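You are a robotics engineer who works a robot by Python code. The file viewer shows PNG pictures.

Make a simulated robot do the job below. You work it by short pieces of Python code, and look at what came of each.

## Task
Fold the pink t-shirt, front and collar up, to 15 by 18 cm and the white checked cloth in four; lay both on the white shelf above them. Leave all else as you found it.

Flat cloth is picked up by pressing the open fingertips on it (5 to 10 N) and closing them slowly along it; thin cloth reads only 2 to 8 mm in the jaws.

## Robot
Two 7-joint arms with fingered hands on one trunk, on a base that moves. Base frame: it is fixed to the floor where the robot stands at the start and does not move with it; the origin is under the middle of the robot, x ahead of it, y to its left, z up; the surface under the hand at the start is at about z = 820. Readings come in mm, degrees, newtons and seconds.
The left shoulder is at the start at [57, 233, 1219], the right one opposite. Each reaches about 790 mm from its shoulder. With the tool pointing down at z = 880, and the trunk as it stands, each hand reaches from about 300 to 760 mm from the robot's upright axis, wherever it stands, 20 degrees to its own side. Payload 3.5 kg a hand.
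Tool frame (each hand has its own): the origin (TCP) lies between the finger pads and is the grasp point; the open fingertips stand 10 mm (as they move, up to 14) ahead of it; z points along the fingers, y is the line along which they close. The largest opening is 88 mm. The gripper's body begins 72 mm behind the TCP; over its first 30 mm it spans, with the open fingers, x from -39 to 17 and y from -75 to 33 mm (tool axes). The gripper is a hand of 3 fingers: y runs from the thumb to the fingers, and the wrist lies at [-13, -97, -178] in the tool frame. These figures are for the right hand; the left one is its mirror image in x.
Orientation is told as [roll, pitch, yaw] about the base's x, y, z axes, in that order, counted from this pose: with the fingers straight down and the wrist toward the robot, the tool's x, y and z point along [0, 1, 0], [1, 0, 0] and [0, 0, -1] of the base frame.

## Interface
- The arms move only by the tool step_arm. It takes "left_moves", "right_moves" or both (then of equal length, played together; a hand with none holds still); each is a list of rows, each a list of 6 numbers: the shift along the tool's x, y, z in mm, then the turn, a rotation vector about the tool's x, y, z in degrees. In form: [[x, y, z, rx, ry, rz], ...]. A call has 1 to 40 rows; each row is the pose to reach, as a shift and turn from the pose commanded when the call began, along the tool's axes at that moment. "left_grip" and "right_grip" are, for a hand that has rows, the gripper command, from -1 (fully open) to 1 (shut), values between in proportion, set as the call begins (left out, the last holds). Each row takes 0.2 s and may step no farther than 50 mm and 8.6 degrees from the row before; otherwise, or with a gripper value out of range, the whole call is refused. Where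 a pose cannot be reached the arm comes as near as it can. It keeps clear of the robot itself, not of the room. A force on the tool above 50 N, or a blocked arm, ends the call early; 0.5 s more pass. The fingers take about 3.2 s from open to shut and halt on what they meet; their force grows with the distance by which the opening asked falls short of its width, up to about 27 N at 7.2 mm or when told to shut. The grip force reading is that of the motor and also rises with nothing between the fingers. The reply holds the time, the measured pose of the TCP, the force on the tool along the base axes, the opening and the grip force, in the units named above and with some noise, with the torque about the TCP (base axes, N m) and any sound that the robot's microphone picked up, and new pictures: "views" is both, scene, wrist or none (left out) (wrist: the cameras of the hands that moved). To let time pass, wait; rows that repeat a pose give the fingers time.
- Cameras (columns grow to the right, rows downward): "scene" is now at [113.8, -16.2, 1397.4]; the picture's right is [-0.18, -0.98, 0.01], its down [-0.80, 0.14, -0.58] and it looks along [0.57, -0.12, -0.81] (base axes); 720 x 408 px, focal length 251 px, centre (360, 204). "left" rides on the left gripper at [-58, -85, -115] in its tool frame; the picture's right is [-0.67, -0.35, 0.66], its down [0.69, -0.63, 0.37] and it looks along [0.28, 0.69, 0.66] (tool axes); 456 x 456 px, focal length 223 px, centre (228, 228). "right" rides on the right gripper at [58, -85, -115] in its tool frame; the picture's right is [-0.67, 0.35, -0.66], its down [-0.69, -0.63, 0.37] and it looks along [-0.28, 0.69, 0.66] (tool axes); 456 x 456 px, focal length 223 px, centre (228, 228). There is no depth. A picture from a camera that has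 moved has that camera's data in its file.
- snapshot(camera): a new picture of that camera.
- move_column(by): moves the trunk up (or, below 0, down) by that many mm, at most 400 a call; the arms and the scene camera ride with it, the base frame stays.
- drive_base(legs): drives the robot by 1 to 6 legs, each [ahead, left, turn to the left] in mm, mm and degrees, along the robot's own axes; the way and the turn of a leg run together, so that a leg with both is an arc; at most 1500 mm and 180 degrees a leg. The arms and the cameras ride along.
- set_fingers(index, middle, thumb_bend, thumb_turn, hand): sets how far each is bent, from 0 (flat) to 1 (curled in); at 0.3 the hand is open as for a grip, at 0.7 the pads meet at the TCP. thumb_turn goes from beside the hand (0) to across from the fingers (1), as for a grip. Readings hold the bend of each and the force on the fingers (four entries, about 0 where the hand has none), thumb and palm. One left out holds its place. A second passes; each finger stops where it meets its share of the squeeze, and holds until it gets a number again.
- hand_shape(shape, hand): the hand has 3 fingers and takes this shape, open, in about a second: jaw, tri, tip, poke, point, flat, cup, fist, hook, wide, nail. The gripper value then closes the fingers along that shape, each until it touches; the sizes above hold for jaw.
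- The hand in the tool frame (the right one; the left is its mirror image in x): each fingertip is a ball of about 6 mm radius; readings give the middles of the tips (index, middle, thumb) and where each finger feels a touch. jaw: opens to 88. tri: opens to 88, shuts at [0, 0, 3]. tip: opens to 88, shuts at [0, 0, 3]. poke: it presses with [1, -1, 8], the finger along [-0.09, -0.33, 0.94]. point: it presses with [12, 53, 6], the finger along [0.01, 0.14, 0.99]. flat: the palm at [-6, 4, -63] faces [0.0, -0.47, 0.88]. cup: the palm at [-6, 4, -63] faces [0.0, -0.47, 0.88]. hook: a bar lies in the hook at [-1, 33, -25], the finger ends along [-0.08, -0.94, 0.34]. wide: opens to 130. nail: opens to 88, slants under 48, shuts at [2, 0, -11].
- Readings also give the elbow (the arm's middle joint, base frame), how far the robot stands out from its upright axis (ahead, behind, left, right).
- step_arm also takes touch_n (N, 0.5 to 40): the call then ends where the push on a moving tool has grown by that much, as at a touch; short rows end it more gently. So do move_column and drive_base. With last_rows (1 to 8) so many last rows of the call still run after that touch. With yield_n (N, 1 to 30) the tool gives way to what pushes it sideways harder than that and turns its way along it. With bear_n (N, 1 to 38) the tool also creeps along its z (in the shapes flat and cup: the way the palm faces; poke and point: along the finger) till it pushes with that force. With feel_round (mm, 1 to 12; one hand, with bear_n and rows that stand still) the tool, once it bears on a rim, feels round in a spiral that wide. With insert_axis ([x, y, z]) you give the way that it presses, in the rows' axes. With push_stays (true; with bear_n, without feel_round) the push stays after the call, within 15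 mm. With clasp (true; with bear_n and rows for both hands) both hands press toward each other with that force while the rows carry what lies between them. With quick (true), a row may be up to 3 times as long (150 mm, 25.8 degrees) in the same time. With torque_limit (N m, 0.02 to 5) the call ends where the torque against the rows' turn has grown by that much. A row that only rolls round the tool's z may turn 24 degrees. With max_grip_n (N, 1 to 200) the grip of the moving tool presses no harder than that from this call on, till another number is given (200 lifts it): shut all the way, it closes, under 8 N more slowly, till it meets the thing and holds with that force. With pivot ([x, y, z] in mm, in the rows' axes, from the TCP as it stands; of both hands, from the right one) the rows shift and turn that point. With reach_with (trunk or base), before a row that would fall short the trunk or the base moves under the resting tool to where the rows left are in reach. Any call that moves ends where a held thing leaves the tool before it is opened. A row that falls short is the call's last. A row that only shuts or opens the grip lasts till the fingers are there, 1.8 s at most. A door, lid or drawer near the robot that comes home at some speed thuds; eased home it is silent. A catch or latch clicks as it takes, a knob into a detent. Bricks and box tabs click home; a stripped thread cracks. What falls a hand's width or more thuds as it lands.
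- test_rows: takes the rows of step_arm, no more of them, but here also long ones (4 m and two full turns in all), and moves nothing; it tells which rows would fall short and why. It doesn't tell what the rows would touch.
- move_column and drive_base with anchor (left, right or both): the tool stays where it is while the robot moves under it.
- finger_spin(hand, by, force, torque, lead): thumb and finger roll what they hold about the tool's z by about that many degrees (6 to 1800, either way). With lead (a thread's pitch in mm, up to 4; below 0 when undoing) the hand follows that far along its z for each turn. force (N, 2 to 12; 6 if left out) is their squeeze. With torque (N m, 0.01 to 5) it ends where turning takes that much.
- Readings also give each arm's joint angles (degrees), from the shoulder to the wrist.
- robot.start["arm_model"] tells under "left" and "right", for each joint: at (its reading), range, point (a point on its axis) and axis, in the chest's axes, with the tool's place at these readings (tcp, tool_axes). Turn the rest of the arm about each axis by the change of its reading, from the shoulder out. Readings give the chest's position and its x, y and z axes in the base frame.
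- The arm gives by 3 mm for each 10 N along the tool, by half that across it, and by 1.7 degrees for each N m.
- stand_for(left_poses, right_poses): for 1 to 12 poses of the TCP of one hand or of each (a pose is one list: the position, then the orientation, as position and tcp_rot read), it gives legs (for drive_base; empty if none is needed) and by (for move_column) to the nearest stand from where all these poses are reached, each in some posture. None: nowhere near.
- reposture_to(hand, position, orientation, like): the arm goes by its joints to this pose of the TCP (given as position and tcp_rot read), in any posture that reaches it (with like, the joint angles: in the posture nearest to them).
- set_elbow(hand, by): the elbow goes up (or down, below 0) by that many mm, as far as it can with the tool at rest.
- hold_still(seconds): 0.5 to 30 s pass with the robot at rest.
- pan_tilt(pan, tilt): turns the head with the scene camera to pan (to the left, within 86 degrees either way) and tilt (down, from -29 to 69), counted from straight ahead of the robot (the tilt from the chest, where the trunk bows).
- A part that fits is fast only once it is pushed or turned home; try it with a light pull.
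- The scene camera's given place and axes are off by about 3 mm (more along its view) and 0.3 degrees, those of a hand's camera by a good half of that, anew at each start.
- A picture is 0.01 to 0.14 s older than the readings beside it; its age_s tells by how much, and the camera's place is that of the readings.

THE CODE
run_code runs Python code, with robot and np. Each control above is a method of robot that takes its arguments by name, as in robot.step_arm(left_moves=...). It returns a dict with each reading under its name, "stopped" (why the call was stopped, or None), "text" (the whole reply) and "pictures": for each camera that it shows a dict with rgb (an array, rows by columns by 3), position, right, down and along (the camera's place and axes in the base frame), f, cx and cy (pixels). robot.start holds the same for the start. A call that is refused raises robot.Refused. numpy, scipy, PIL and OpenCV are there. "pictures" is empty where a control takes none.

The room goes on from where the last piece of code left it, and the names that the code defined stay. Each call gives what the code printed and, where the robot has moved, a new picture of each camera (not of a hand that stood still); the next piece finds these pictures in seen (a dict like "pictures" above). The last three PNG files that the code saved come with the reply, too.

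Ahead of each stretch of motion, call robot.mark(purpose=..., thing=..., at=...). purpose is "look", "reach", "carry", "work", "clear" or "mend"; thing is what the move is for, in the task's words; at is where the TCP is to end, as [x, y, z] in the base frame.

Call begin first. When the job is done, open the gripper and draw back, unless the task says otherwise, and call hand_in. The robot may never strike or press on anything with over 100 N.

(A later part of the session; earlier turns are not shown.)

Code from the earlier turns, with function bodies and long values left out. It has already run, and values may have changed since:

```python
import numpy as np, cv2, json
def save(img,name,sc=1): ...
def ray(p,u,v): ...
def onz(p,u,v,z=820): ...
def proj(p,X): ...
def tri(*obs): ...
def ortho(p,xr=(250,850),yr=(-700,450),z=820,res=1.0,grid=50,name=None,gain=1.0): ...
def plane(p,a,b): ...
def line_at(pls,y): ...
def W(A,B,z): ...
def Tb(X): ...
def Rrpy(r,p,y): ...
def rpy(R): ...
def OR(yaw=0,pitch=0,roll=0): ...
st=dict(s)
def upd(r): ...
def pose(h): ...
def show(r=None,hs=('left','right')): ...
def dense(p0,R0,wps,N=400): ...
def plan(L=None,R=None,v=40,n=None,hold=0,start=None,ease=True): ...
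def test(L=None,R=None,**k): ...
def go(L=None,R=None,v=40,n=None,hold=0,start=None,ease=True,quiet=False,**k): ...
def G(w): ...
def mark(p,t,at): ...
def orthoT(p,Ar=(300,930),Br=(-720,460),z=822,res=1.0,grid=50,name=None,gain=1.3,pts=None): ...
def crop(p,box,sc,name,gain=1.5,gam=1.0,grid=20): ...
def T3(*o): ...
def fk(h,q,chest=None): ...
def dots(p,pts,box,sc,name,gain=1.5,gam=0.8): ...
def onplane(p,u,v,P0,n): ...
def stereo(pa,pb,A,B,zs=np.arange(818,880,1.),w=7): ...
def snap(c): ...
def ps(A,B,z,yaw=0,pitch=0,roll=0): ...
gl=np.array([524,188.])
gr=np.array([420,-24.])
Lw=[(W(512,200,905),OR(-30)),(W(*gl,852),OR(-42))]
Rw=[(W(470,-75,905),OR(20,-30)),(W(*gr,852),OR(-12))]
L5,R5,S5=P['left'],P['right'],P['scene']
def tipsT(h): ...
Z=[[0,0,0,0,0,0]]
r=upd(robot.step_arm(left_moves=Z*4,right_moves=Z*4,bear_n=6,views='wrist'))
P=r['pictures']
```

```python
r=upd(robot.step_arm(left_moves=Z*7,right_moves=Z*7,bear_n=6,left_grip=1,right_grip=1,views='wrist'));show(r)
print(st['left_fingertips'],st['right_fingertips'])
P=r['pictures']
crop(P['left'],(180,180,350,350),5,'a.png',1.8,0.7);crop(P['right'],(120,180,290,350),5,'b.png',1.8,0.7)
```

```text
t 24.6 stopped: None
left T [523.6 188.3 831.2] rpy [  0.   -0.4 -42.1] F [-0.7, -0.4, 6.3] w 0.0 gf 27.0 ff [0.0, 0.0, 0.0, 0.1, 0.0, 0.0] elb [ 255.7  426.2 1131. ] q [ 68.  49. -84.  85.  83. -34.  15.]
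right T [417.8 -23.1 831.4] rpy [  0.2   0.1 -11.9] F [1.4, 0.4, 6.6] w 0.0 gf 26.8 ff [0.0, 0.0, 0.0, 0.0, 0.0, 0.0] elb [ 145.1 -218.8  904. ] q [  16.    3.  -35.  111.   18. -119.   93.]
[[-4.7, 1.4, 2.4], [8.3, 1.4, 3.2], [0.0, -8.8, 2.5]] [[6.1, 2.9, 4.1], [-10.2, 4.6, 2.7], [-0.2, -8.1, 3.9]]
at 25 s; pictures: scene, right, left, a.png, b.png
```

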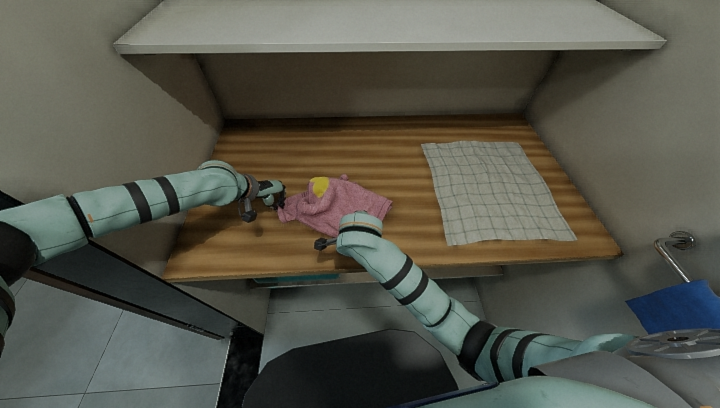

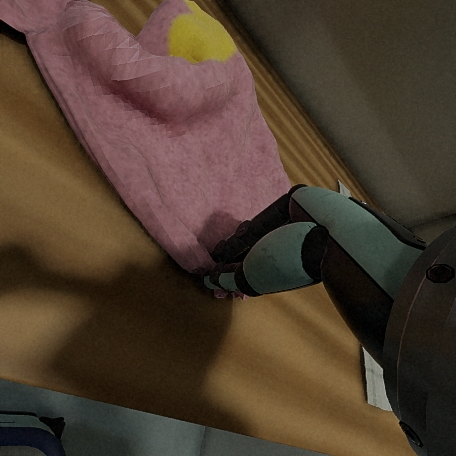

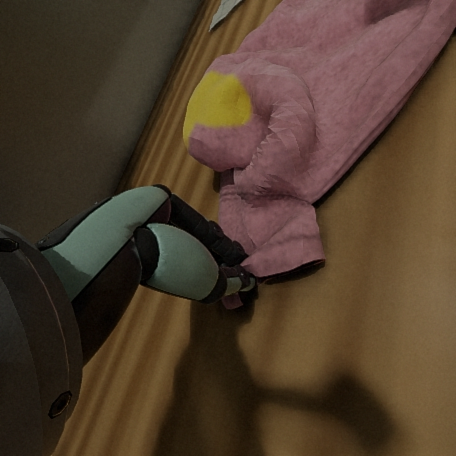

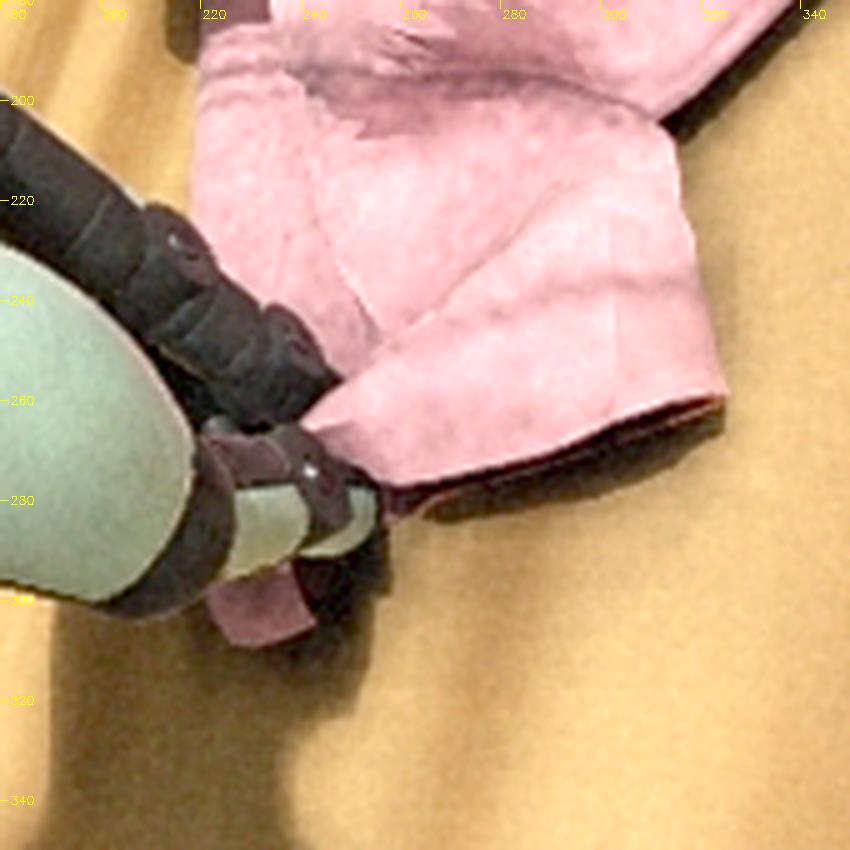

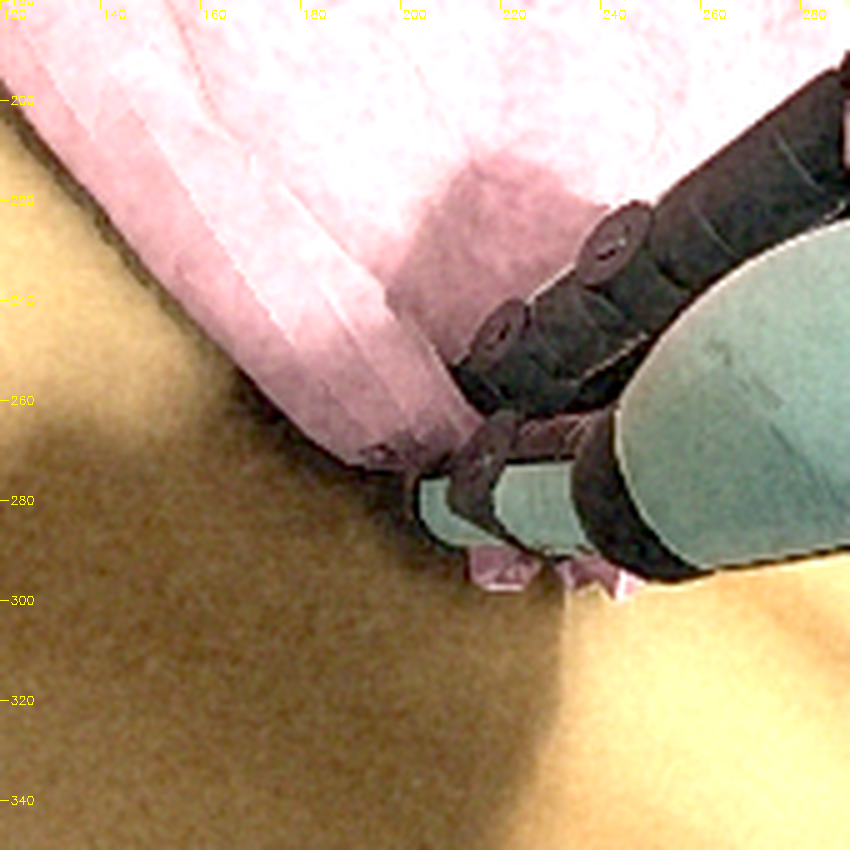

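```python
Lw=[(W(518,182,900),OR(-40,-3)),(W(470,140,1050),OR(-28,-14)),(W(405,105,1180),OR(-18,-22))]
Rw=[(W(418,-28,885),OR(-8,-3)),(W(412,-85,1015),OR(6,-14)),(W(400,-130,1140),OR(18,-22))]
for a,b in zip(Lw,Rw): print(np.linalg.norm(a[0]-b[0]))
r=test(Lw,Rw)
Lw2=Lw+[(W(560,105,1040),OR(-18,-18)),(W(700,105,870),OR(-18,-18))]
Rw2=Rw+[(W(540,-130,1000),OR(18,-18)),(W(660,-130,845),OR(18,-18))]
r=test(Lw2,Rw2)
```

```text
233.0772404161333
234.9765945791197
238.43238035132725
right hand would fall short: row 7, 8, 9, 10, 11 (row 7: joint 4 at its end (1 is at the shoulder); short by 12.0 mm and 1.0 degrees; the last pose is in reach with the trunk moved by -100.0 mm; with reach_with the robot looks for a place from which the rows are in reach)
left fingertips at the last pose, as now bent (base frame): [[416.0, 50.0, 1176.0], [421.0, 62.0, 1176.0], [408.0, 58.0, 1171.0]]
right fingertips at the last pose, as now bent (base frame): [[385.0, -168.0, 1134.0], [390.0, -183.0, 1136.0], [377.0, -176.0, 1130.0]]
right hand would fall short: row 8, 9, 10, 11, 12, 13, 14 (row 8: the arm would meet the robot's body; short by 26.0 mm and 3.0 degrees; another posture of the arm reaches the last pose; with reach_with the robot looks for a place from which the rows are in reach)
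left fingertips at the last pose, as now bent (base frame): [[708.0, 19.0, 865.0], [714.0, 31.0, 865.0], [701.0, 27.0, 862.0]]
right fingertips at the last pose, as now bent (base frame): [[644.0, -198.0, 839.0], [648.0, -214.0, 841.0], [635.0, -206.0, 836.0]]
at 25 s; pictures: scene
```

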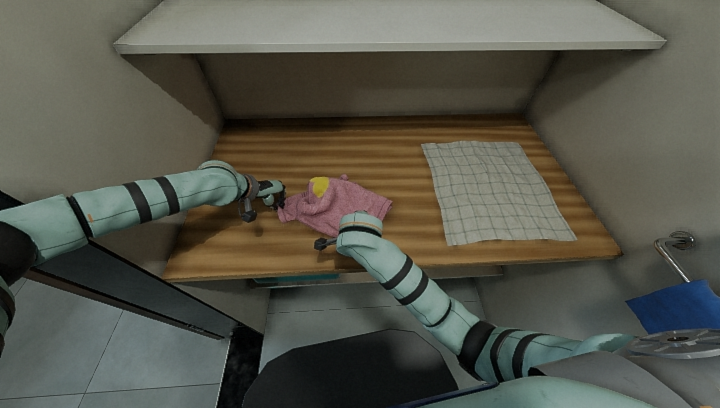

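```python
Lw=[(W(518,182,900),OR(-40,0)),(W(470,150,1050),OR(-28,-3)),(W(410,115,1175),OR(-18,-6))]
Rw=[(W(420,-28,885),OR(-6,0)),(W(420,-78,1015),OR(8,-3)),(W(410,-120,1135),OR(18,-6))]
for a,b in zip(Lw,Rw): print(np.linalg.norm(a[0]-b[0]))
r=test(Lw,Rw)
Lw2=Lw+[(W(560,115,1040),OR(-18,-14)),(W(700,115,870),OR(-18,-20))]
Rw2=Rw+[(W(540,-120,1000),OR(18,-14)),(W(660,-120,845),OR(18,-20))]
r=test(Lw2,Rw2)
```

```text
232.22618284767117
236.02754076590298
238.37994882120432
every row is in reach
left fingertips at the last pose, as now bent (base frame): [[421.0, 59.0, 1170.0], [427.0, 72.0, 1170.0], [413.0, 68.0, 1169.0]]
right fingertips at the last pose, as now bent (base frame): [[396.0, -159.0, 1128.0], [401.0, -175.0, 1130.0], [386.0, -167.0, 1127.0]]
every row is in reach
left fingertips at the last pose, as now bent (base frame): [[710.0, 28.0, 865.0], [715.0, 41.0, 865.0], [702.0, 37.0, 861.0]]
right fingertips at the last pose, as now bent (base frame): [[645.0, -188.0, 839.0], [650.0, -204.0, 841.0], [636.0, -196.0, 836.0]]
at 25 s; pictures: scene
```

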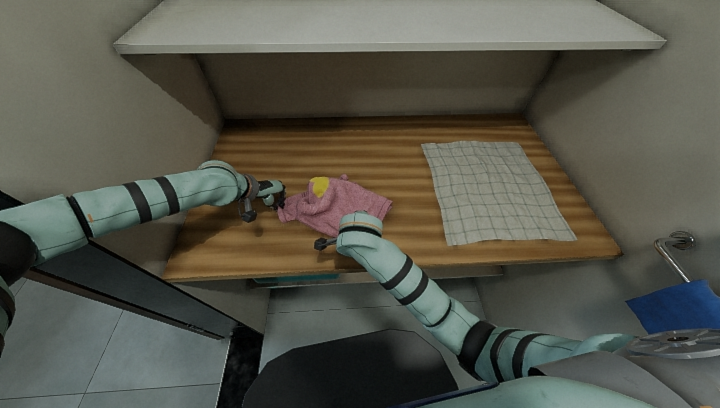

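```python
mark('work','pink t-shirt: lift it to hang open',Rw[-1][0])
r=go(Lw,Rw,v=25,views='both')
P=r['pictures'];L6,R6,S6=P['left'],P['right'],P['scene']
crop(S6,(180,60,520,330),3.5,'a.png')
```

```text
t 29.8 stopped: None
left T [ 411.   112.2 1172.6] rpy [  0.2  -6.  -17.7] F [0.3, 1.3, 1.7] w 0.0 gf 26.8 ff [0.0, 0.0, 0.1, 0.0, 0.0, 0.0] elb [ 220.6  434.2 1347. ] q [112.  66. -76. 128. 100. -80.  93.]
right T [ 410.1 -120.2 1132. ] rpy [-0.1 -6.2 18. ] F [-0.5, 0.4, -1.1] w 0.0 gf 27.2 ff [0.0, 0.1, 0.0, 0.0, 0.1, 0.0] elb [ 305.6 -431.7 1188. ] q [  65.   66.  -28.  142.  108. -122.  109.]
at 30 s; pictures: scene, right, left, a.png
```

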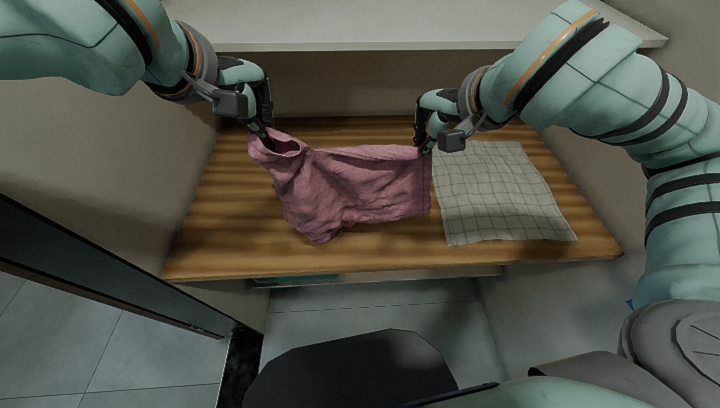

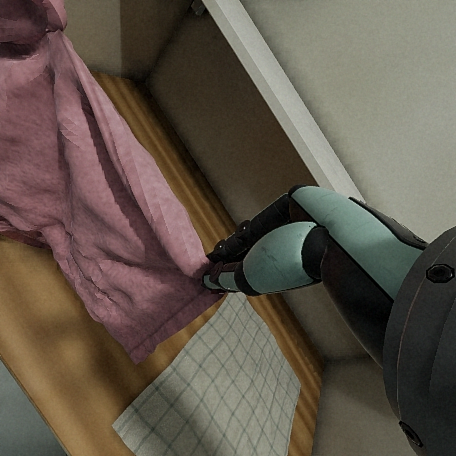

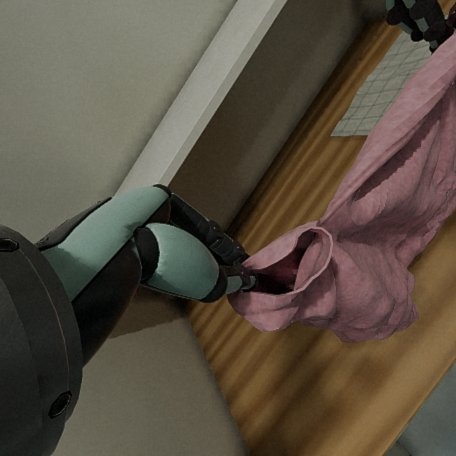

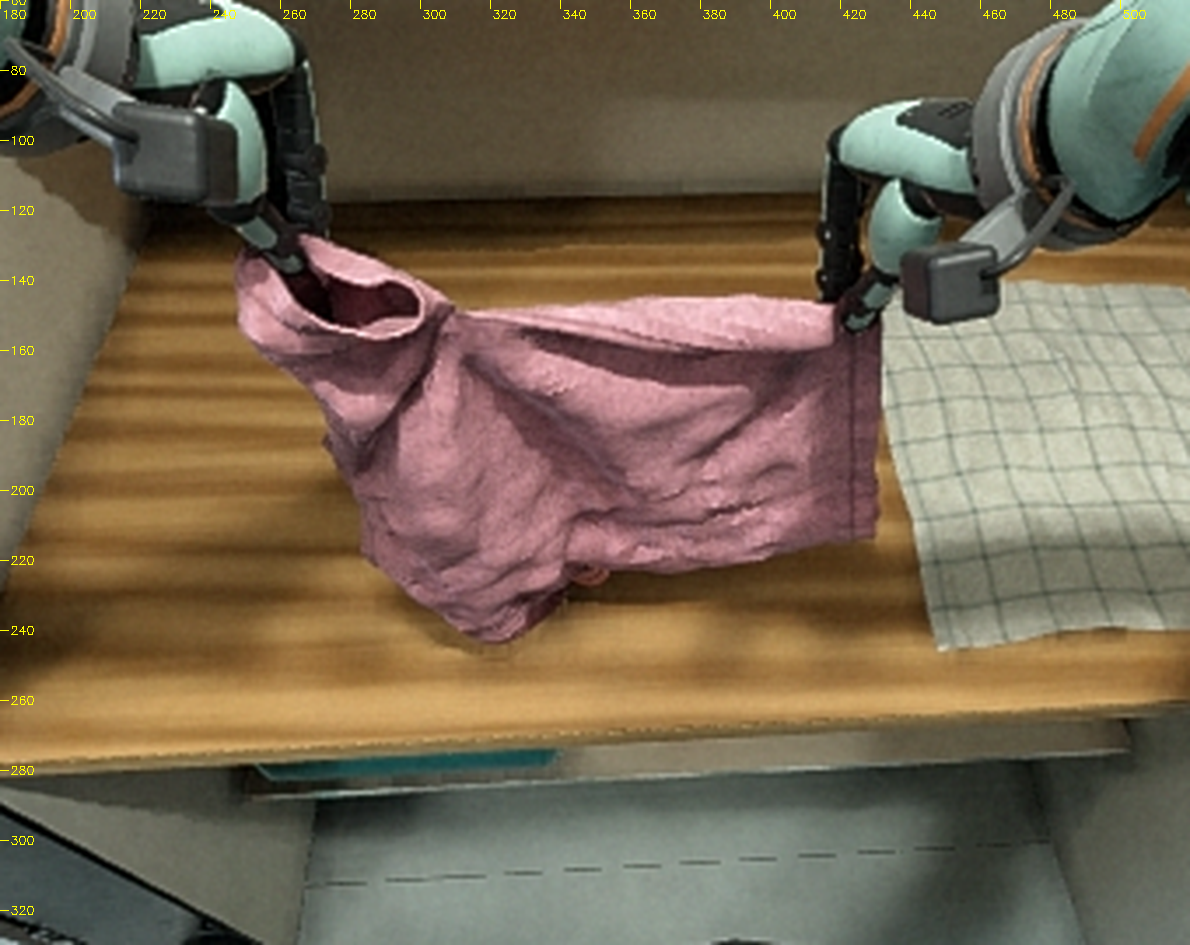

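```python
crop(R6,(0,0,260,400),2.8,'a.png',1.7,0.75);crop(L6,(210,0,456,370),3,'b.png',1.7,0.75)
print('hem low corner',T3((S6,429.5,213),(R6,138,364)))
print('armpit top',T3((S6,309,147),(R6,65,33),(L6,322,222)))
print('bottom',T3((S6,320,243),(L6,400,338)),T3((S6,320,243),(L6,414,322)))
print('sleeve bit',T3((S6,352,225),(R6,45,248)))
for uv in[(320,243),(285,220),(272,186),(350,222),(341,207)]: print(uv,onplane(S6,*uv,(415,0,0),(1,0,0)))
crop(S6,(260,160,400,260),9,'c.png',1.7,0.75)
```

```text
hem low corner (array([ 409.3, -180.2,  941.1]), [0.2, 0.2])
armpit top (array([ 402.3,   51.3, 1142.4]), [2.1, 1.3, 3.0])
bottom (array([396.2,  82.2, 841.5]), [13.3, 13.3]) (array([382.3,  65.4, 877.2]), [0.2, 0.2])
sleeve bit (array([403.1,  -7.2, 921.4]), [3.5, 3.5])
(320, 243) [415.   73.3 813.9]
(285, 220) [415.  135.9 930.4]
(272, 186) [ 415.   133.3 1045.6]
(350, 222) [415.   -5.3 909.7]
(341, 207) [415.   12.4 970.4]
at 30 s; pictures: a.png, b.png, c.png
```

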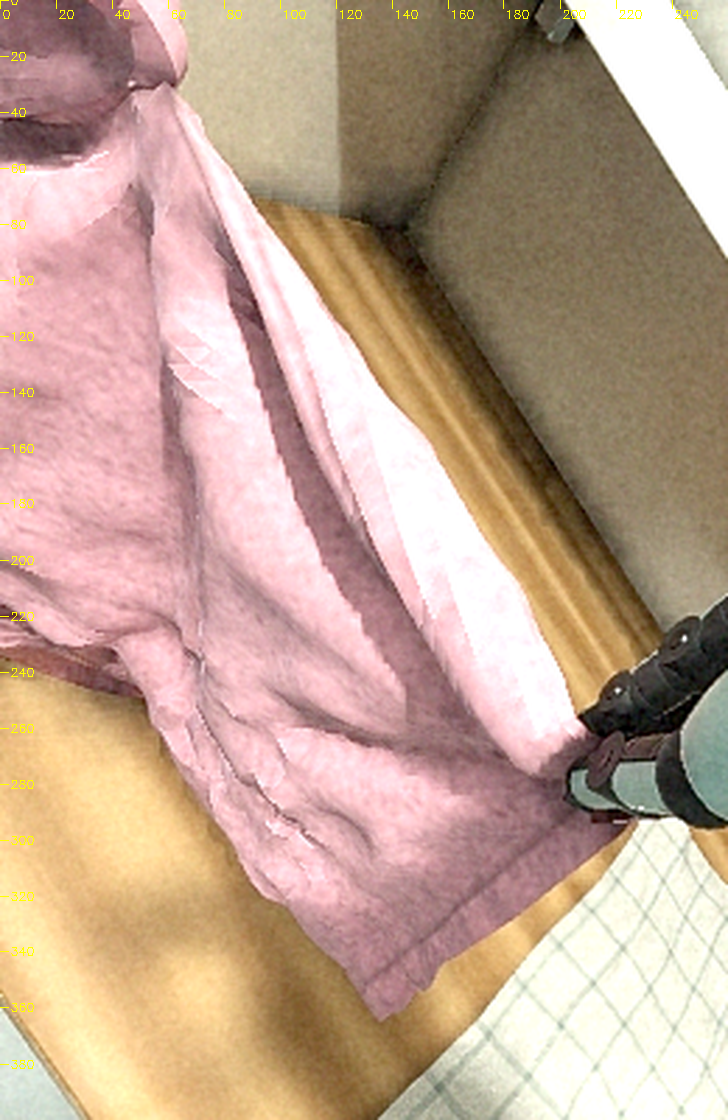

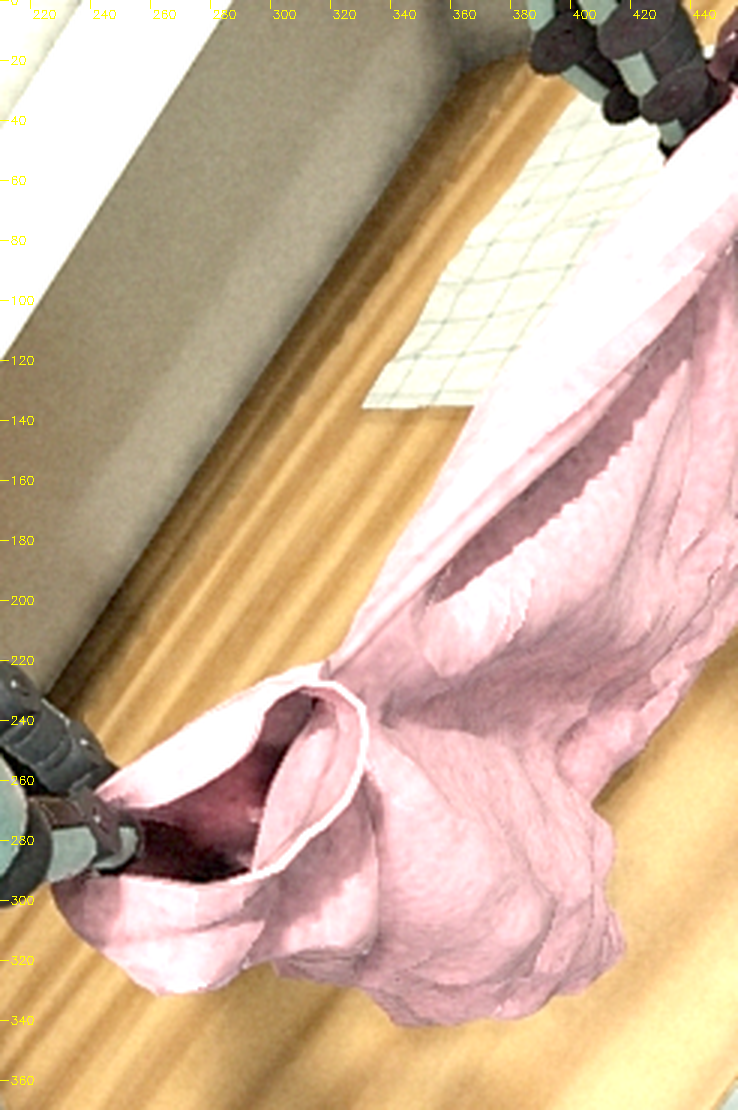

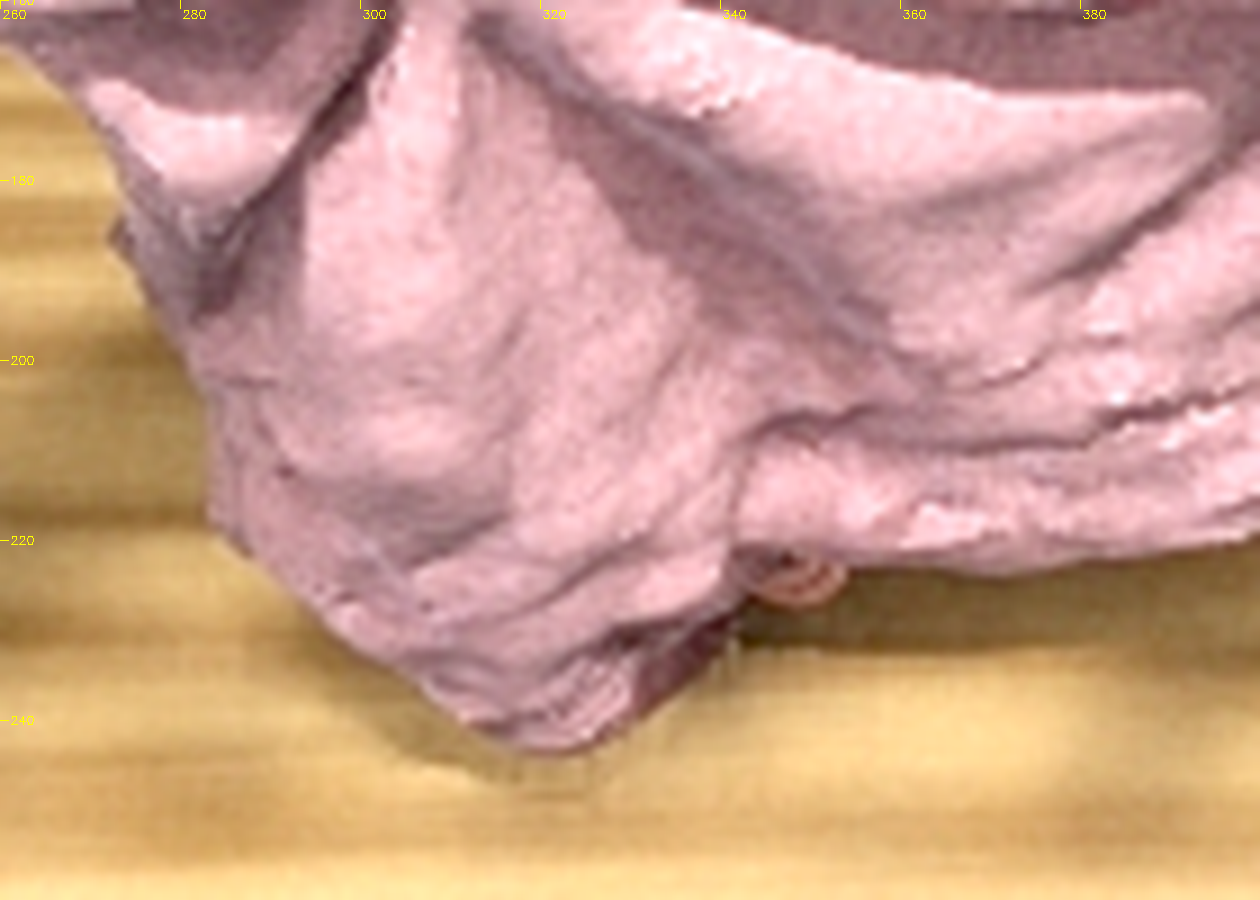

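```python
for nm,p,uv in[('S',S6,(353,224)),('S',S6,(347,227)),('S',S6,(320,243)),('S',S6,(340,231)),('R',R6,(50,249)),('R',R6,(0,240)),('L',L6,(418,318)),('L',L6,(413,275)),('L',L6,(400,336))]:
    print(nm,uv,[np.round(Tb(onz(p,*uv,z))).tolist() for z in(825,850,880,910)])
def avg(c,n=8):
    ims=[snap(c) for i in range(n)];q=dict(ims[0]);q['rgb']=np.mean([i['rgb'] for i in ims],0).astype(np.uint8);return q
Ra=avg('right');crop(Ra,(0,190,100,290),9,'a.png',2.2,0.7,grid=10)
```

```text
S (353, 224) [[460.0, -14.0, 825.0], [445.0, -13.0, 850.0], [427.0, -13.0, 880.0], [409.0, -12.0, 910.0]]
S (347, 227) [[452.0, 2.0, 825.0], [437.0, 2.0, 850.0], [420.0, 2.0, 880.0], [402.0, 2.0, 910.0]]
S (320, 243) [[409.0, 72.0, 825.0], [396.0, 69.0, 850.0], [381.0, 65.0, 880.0], [366.0, 61.0, 910.0]]
S (340, 231) [[441.0, 21.0, 825.0], [427.0, 20.0, 850.0], [410.0, 19.0, 880.0], [393.0, 18.0, 910.0]]
R (50, 249) [[443.0, 19.0, 825.0], [434.0, 12.0, 850.0], [424.0, 4.0, 880.0], [414.0, -5.0, 910.0]]
R (0, 240) [[399.0, 56.0, 825.0], [393.0, 47.0, 850.0], [386.0, 36.0, 880.0], [379.0, 25.0, 910.0]]
L (418, 318) [[392.0, 55.0, 825.0], [387.0, 56.0, 850.0], [381.0, 58.0, 880.0], [375.0, 60.0, 910.0]]
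L (413, 275) [[427.0, -2.0, 825.0], [420.0, 3.0, 850.0], [412.0, 9.0, 880.0], [404.0, 15.0, 910.0]]
L (400, 336) [[396.0, 93.0, 825.0], [391.0, 92.0, 850.0], [385.0, 92.0, 880.0], [379.0, 91.0, 910.0]]
at 30 s; pictures: a.png
```

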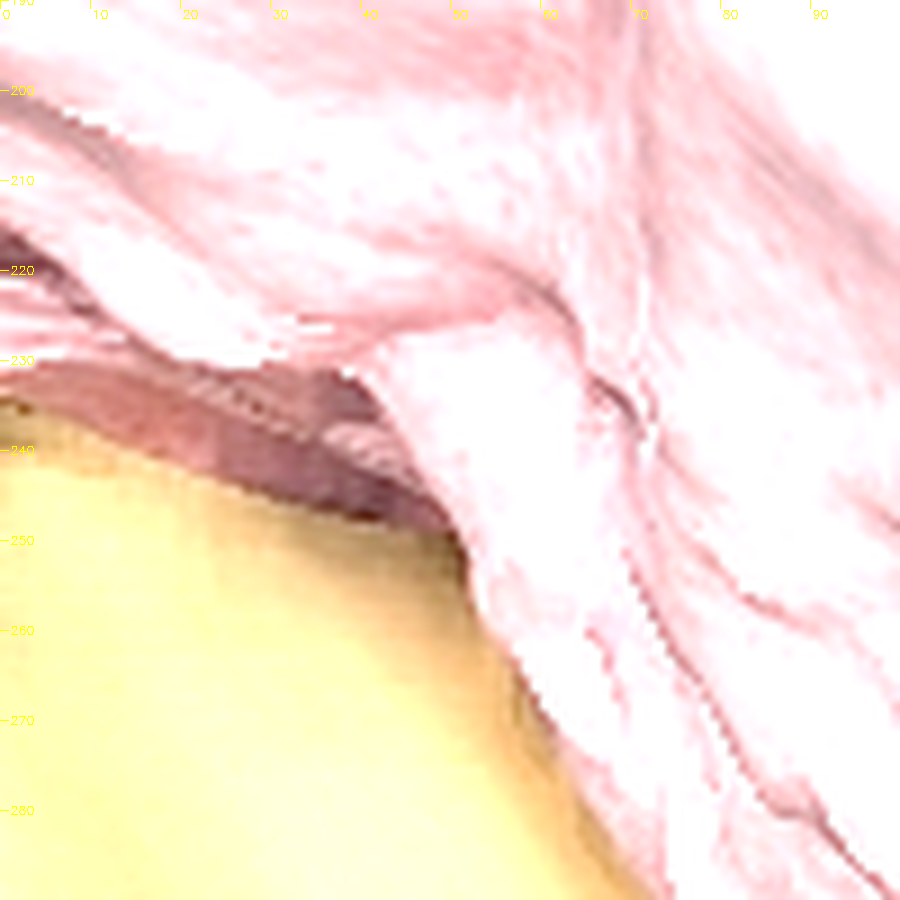

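```python
Lw=[(W(472,114,1128),OR(-18,-9)),(W(600,116,1008),OR(-18,-16)),(W(714,118,866),OR(-18,-24))]
Rw=[(W(470,-120,1088),OR(18,-9)),(W(592,-121,966),OR(18,-16)),(W(684,-122,846),OR(18,-24))]
r=test(Lw,Rw,v=35)
if 'every row' in r['text']:
    mark('work','pink t-shirt: lay it flat, face down',Rw[-1][0])
    r=go(Lw,Rw,v=35,views='both')
    P=r['pictures'];L7,R7,S7=P['left'],P['right'],P['scene']
    orthoT(S7,(340,780),(-260,260),z=828,res=0.45,name='a.png',gain=1.5)
```

```text
every row is in reach
left fingertips at the last pose, as now bent (base frame): [[723.0, 30.0, 863.0], [729.0, 43.0, 863.0], [716.0, 38.0, 859.0]]
right fingertips at the last pose, as now bent (base frame): [[668.0, -193.0, 843.0], [671.0, -205.0, 844.0], [659.0, -201.0, 838.0]]
t 34.2 stopped: None
left T [715.5 117.6 864.5] rpy [  0.  -23.7 -18.3] F [-0.6, 1.1, 0.5] w 0.0 gf 27.1 ff [0.0, 0.0, 0.0, 0.0, 0.1, 0.1] elb [ 314.2  259.8 1110. ] q [ 77.  16. -92.  32.  48.  -8.  55.]
right T [ 683.8 -122.1  845.2] rpy [ -0.1 -23.5  17.9] F [-1.1, -0.5, -2.4] w 0.0 gf 27.1 ff [0.0, 0.1, 0.0, 0.0, 0.1, 0.0] elb [ 284.3 -325.5 1000. ] q [ 41.  31. -33.  71.  27. -37.  41.]
at 34 s; pictures: scene, right, left, a.png
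```

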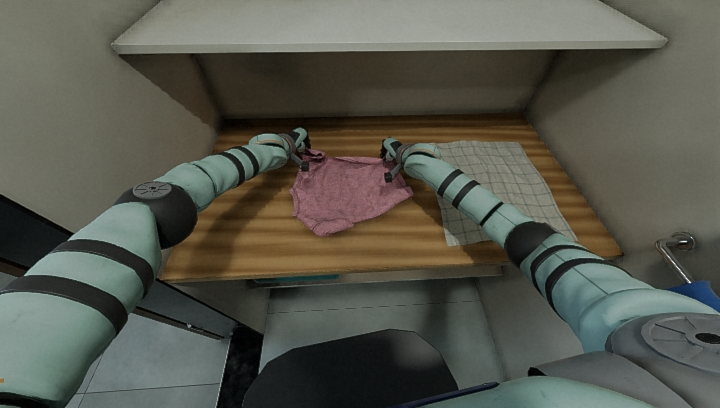

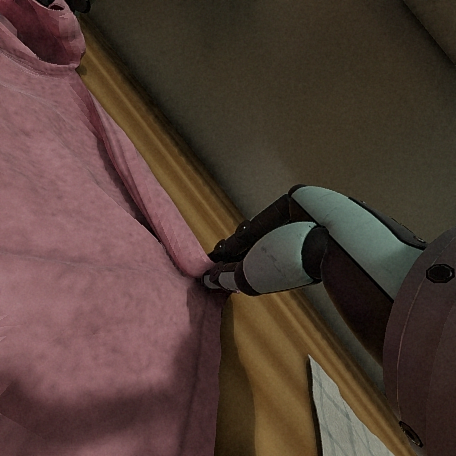

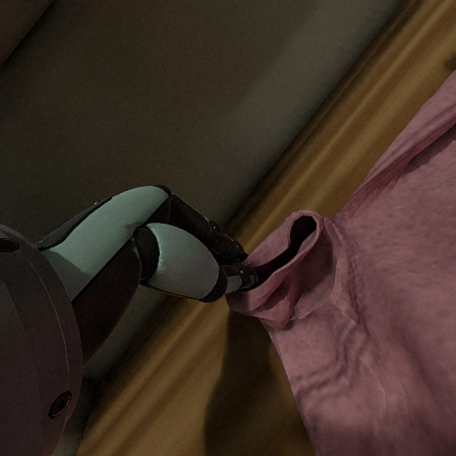

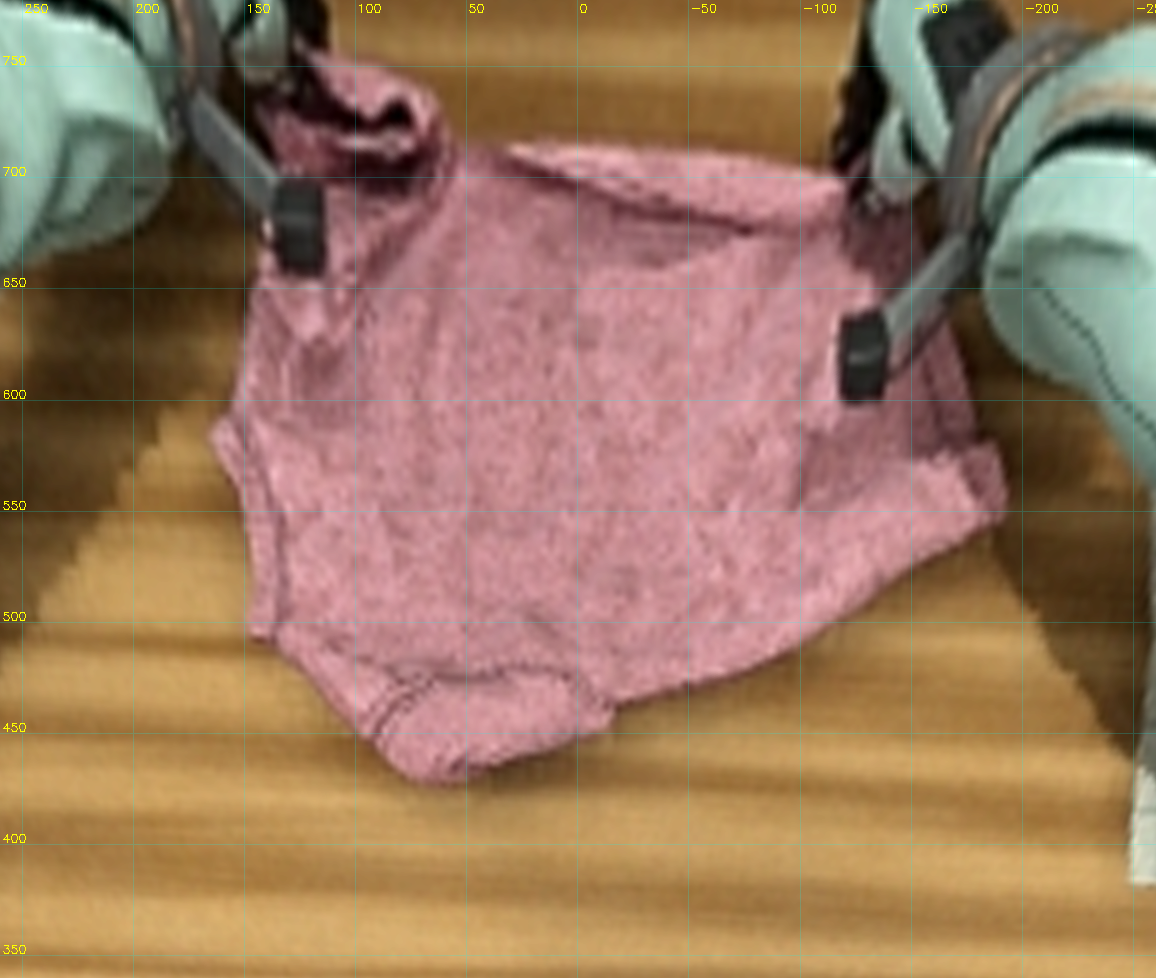

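```python
S7=avg('scene',12);R7=avg('right',4);L7=avg('left',4)
crop(S7,(280,140,425,245),9,'a.png',1.5,0.9,grid=10)
orthoT(R7,(520,760),(-220,100),z=832,res=0.35,name='b.png',gain=2.0)
orthoT(L7,(520,760),(-100,220),z=832,res=0.35,name='c.png',gain=2.2)
```

```text
at 35 s; pictures: a.png, b.png, c.png
```

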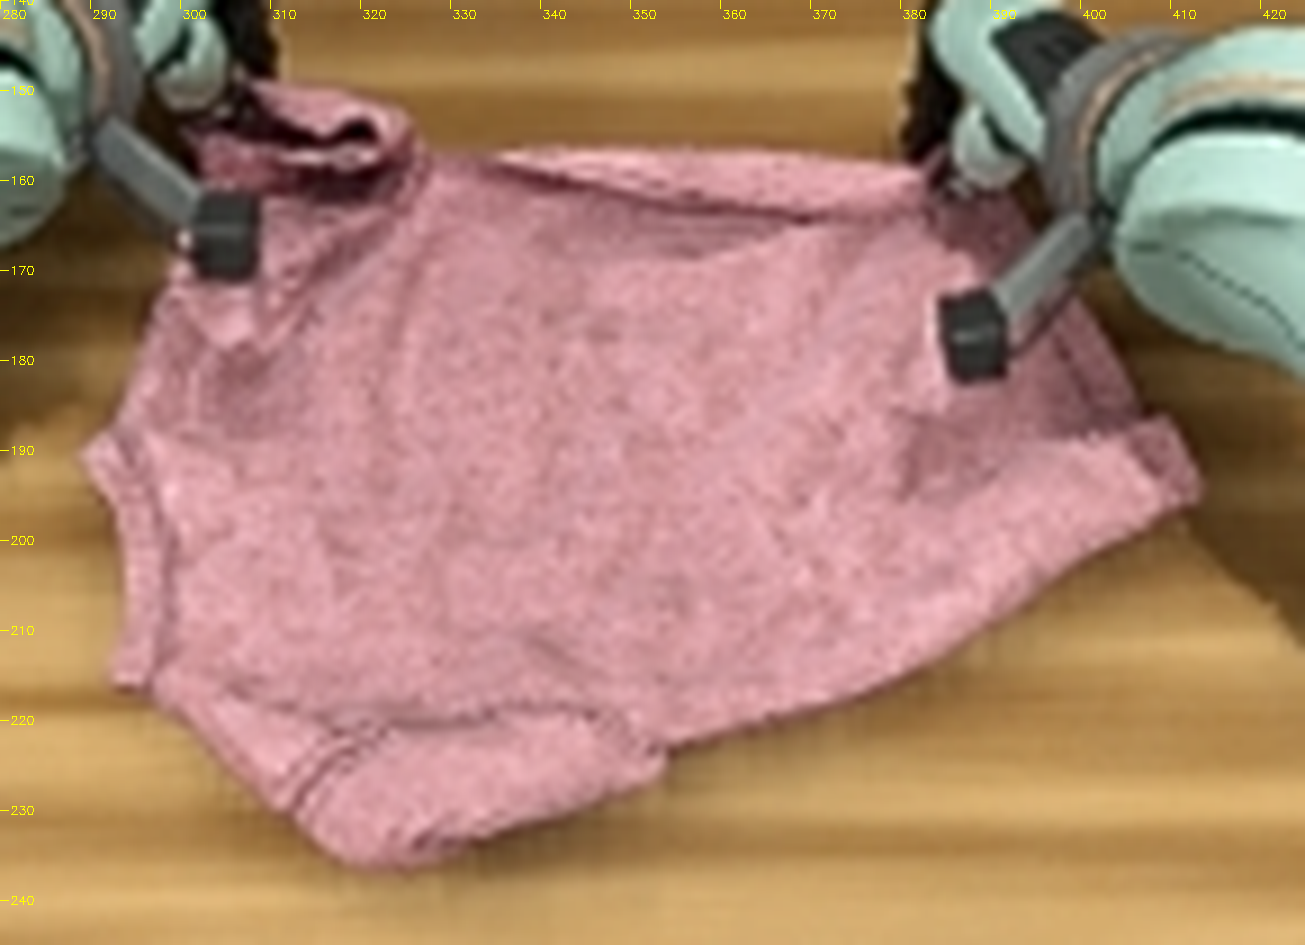

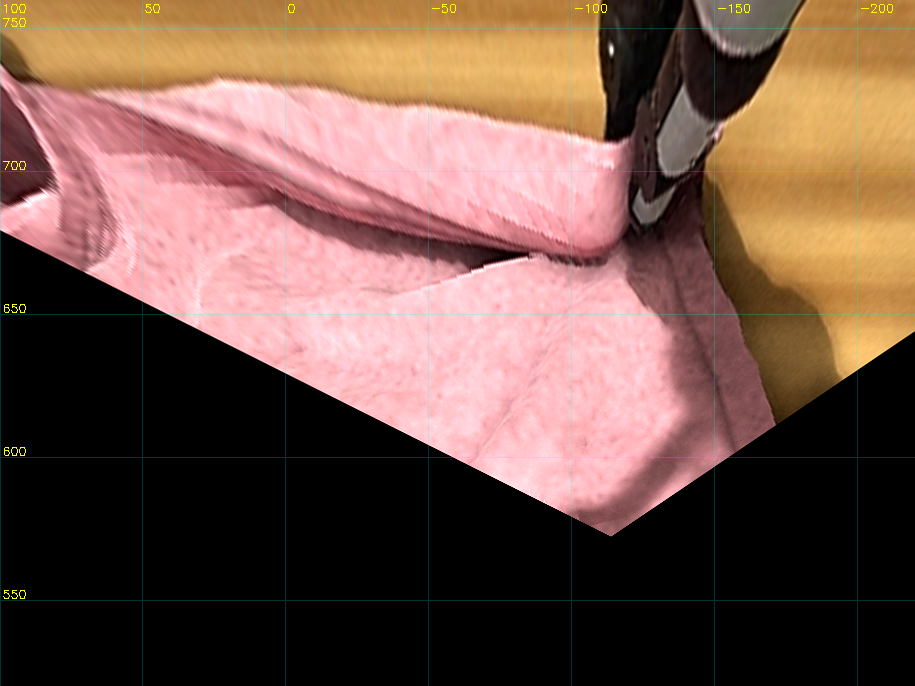

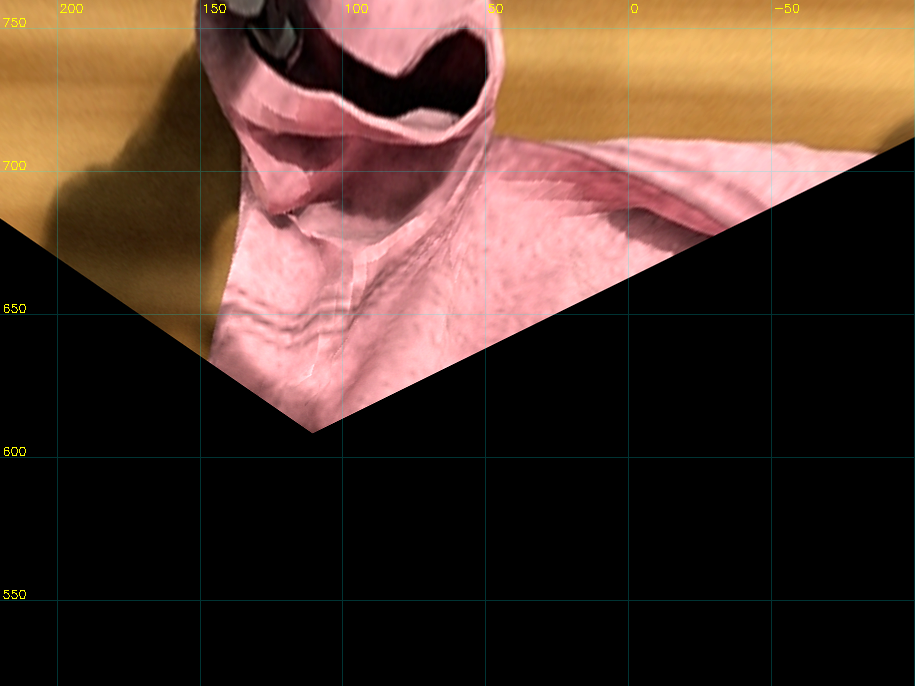

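```python
Lw=[(W(692,113,897),OR(-16,-28)),(W(622,102,900),OR(-12,-34)),(W(556,92,856),OR(-10,-40))]
Rw=[(W(677,-124,856),OR(18,-28)),(W(658,-129,859),OR(18,-34)),(W(638,-134,846),OR(18,-40))]
r=test(Lw,Rw,v=22)
if 'every row' in r['text']:
    mark('work','pink t-shirt: fold the far side in',Lw[-1][0])
    r=go(Lw,Rw,v=22,views='both')
    P=r['pictures'];L8,R8=P['left'],P['right'];S8=avg('scene',6)
    orthoT(S8,(340,780),(-260,260),z=830,res=0.45,name='a.png',gain=1.5)
    crop(R8,(0,100,330,456),2.8,'b.png',1.8,0.75);crop(L8,(150,60,456,400),2.8,'c.png',1.8,0.75)
```

```text
every row is in reach
left fingertips at the last pose, as now bent (base frame): [[564.0, 22.0, 855.0], [567.0, 36.0, 855.0], [557.0, 28.0, 850.0]]
right fingertips at the last pose, as now bent (base frame): [[621.0, -199.0, 845.0], [624.0, -212.0, 846.0], [615.0, -207.0, 838.0]]
t 37.7 stopped: None
left T [554.   91.9 856.1] rpy [  0.1 -40.2 -10. ] F [1.5, 1.4, 2.3] w 0.0 gf 27.5 ff [0.1, 0.1, 0.0, 0.0, 0.0, 0.0] elb [170.6 343.9 955. ] q [ 34.  24. -52.  92. -22. -48.  88.]
right T [ 637.5 -133.9  845.5] rpy [  0.1 -40.3  18.2] F [-1.0, -0.1, -1.9] w 0.0 gf 26.6 ff [0.0, 0.1, 0.0, 0.0, 0.1, 0.0] elb [ 201.  -328.1  940. ] q [ 22.  25. -20.  83.  -1. -20.  41.]
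at 38 s; pictures: scene, right, left, a.png, b.png, c.png
```

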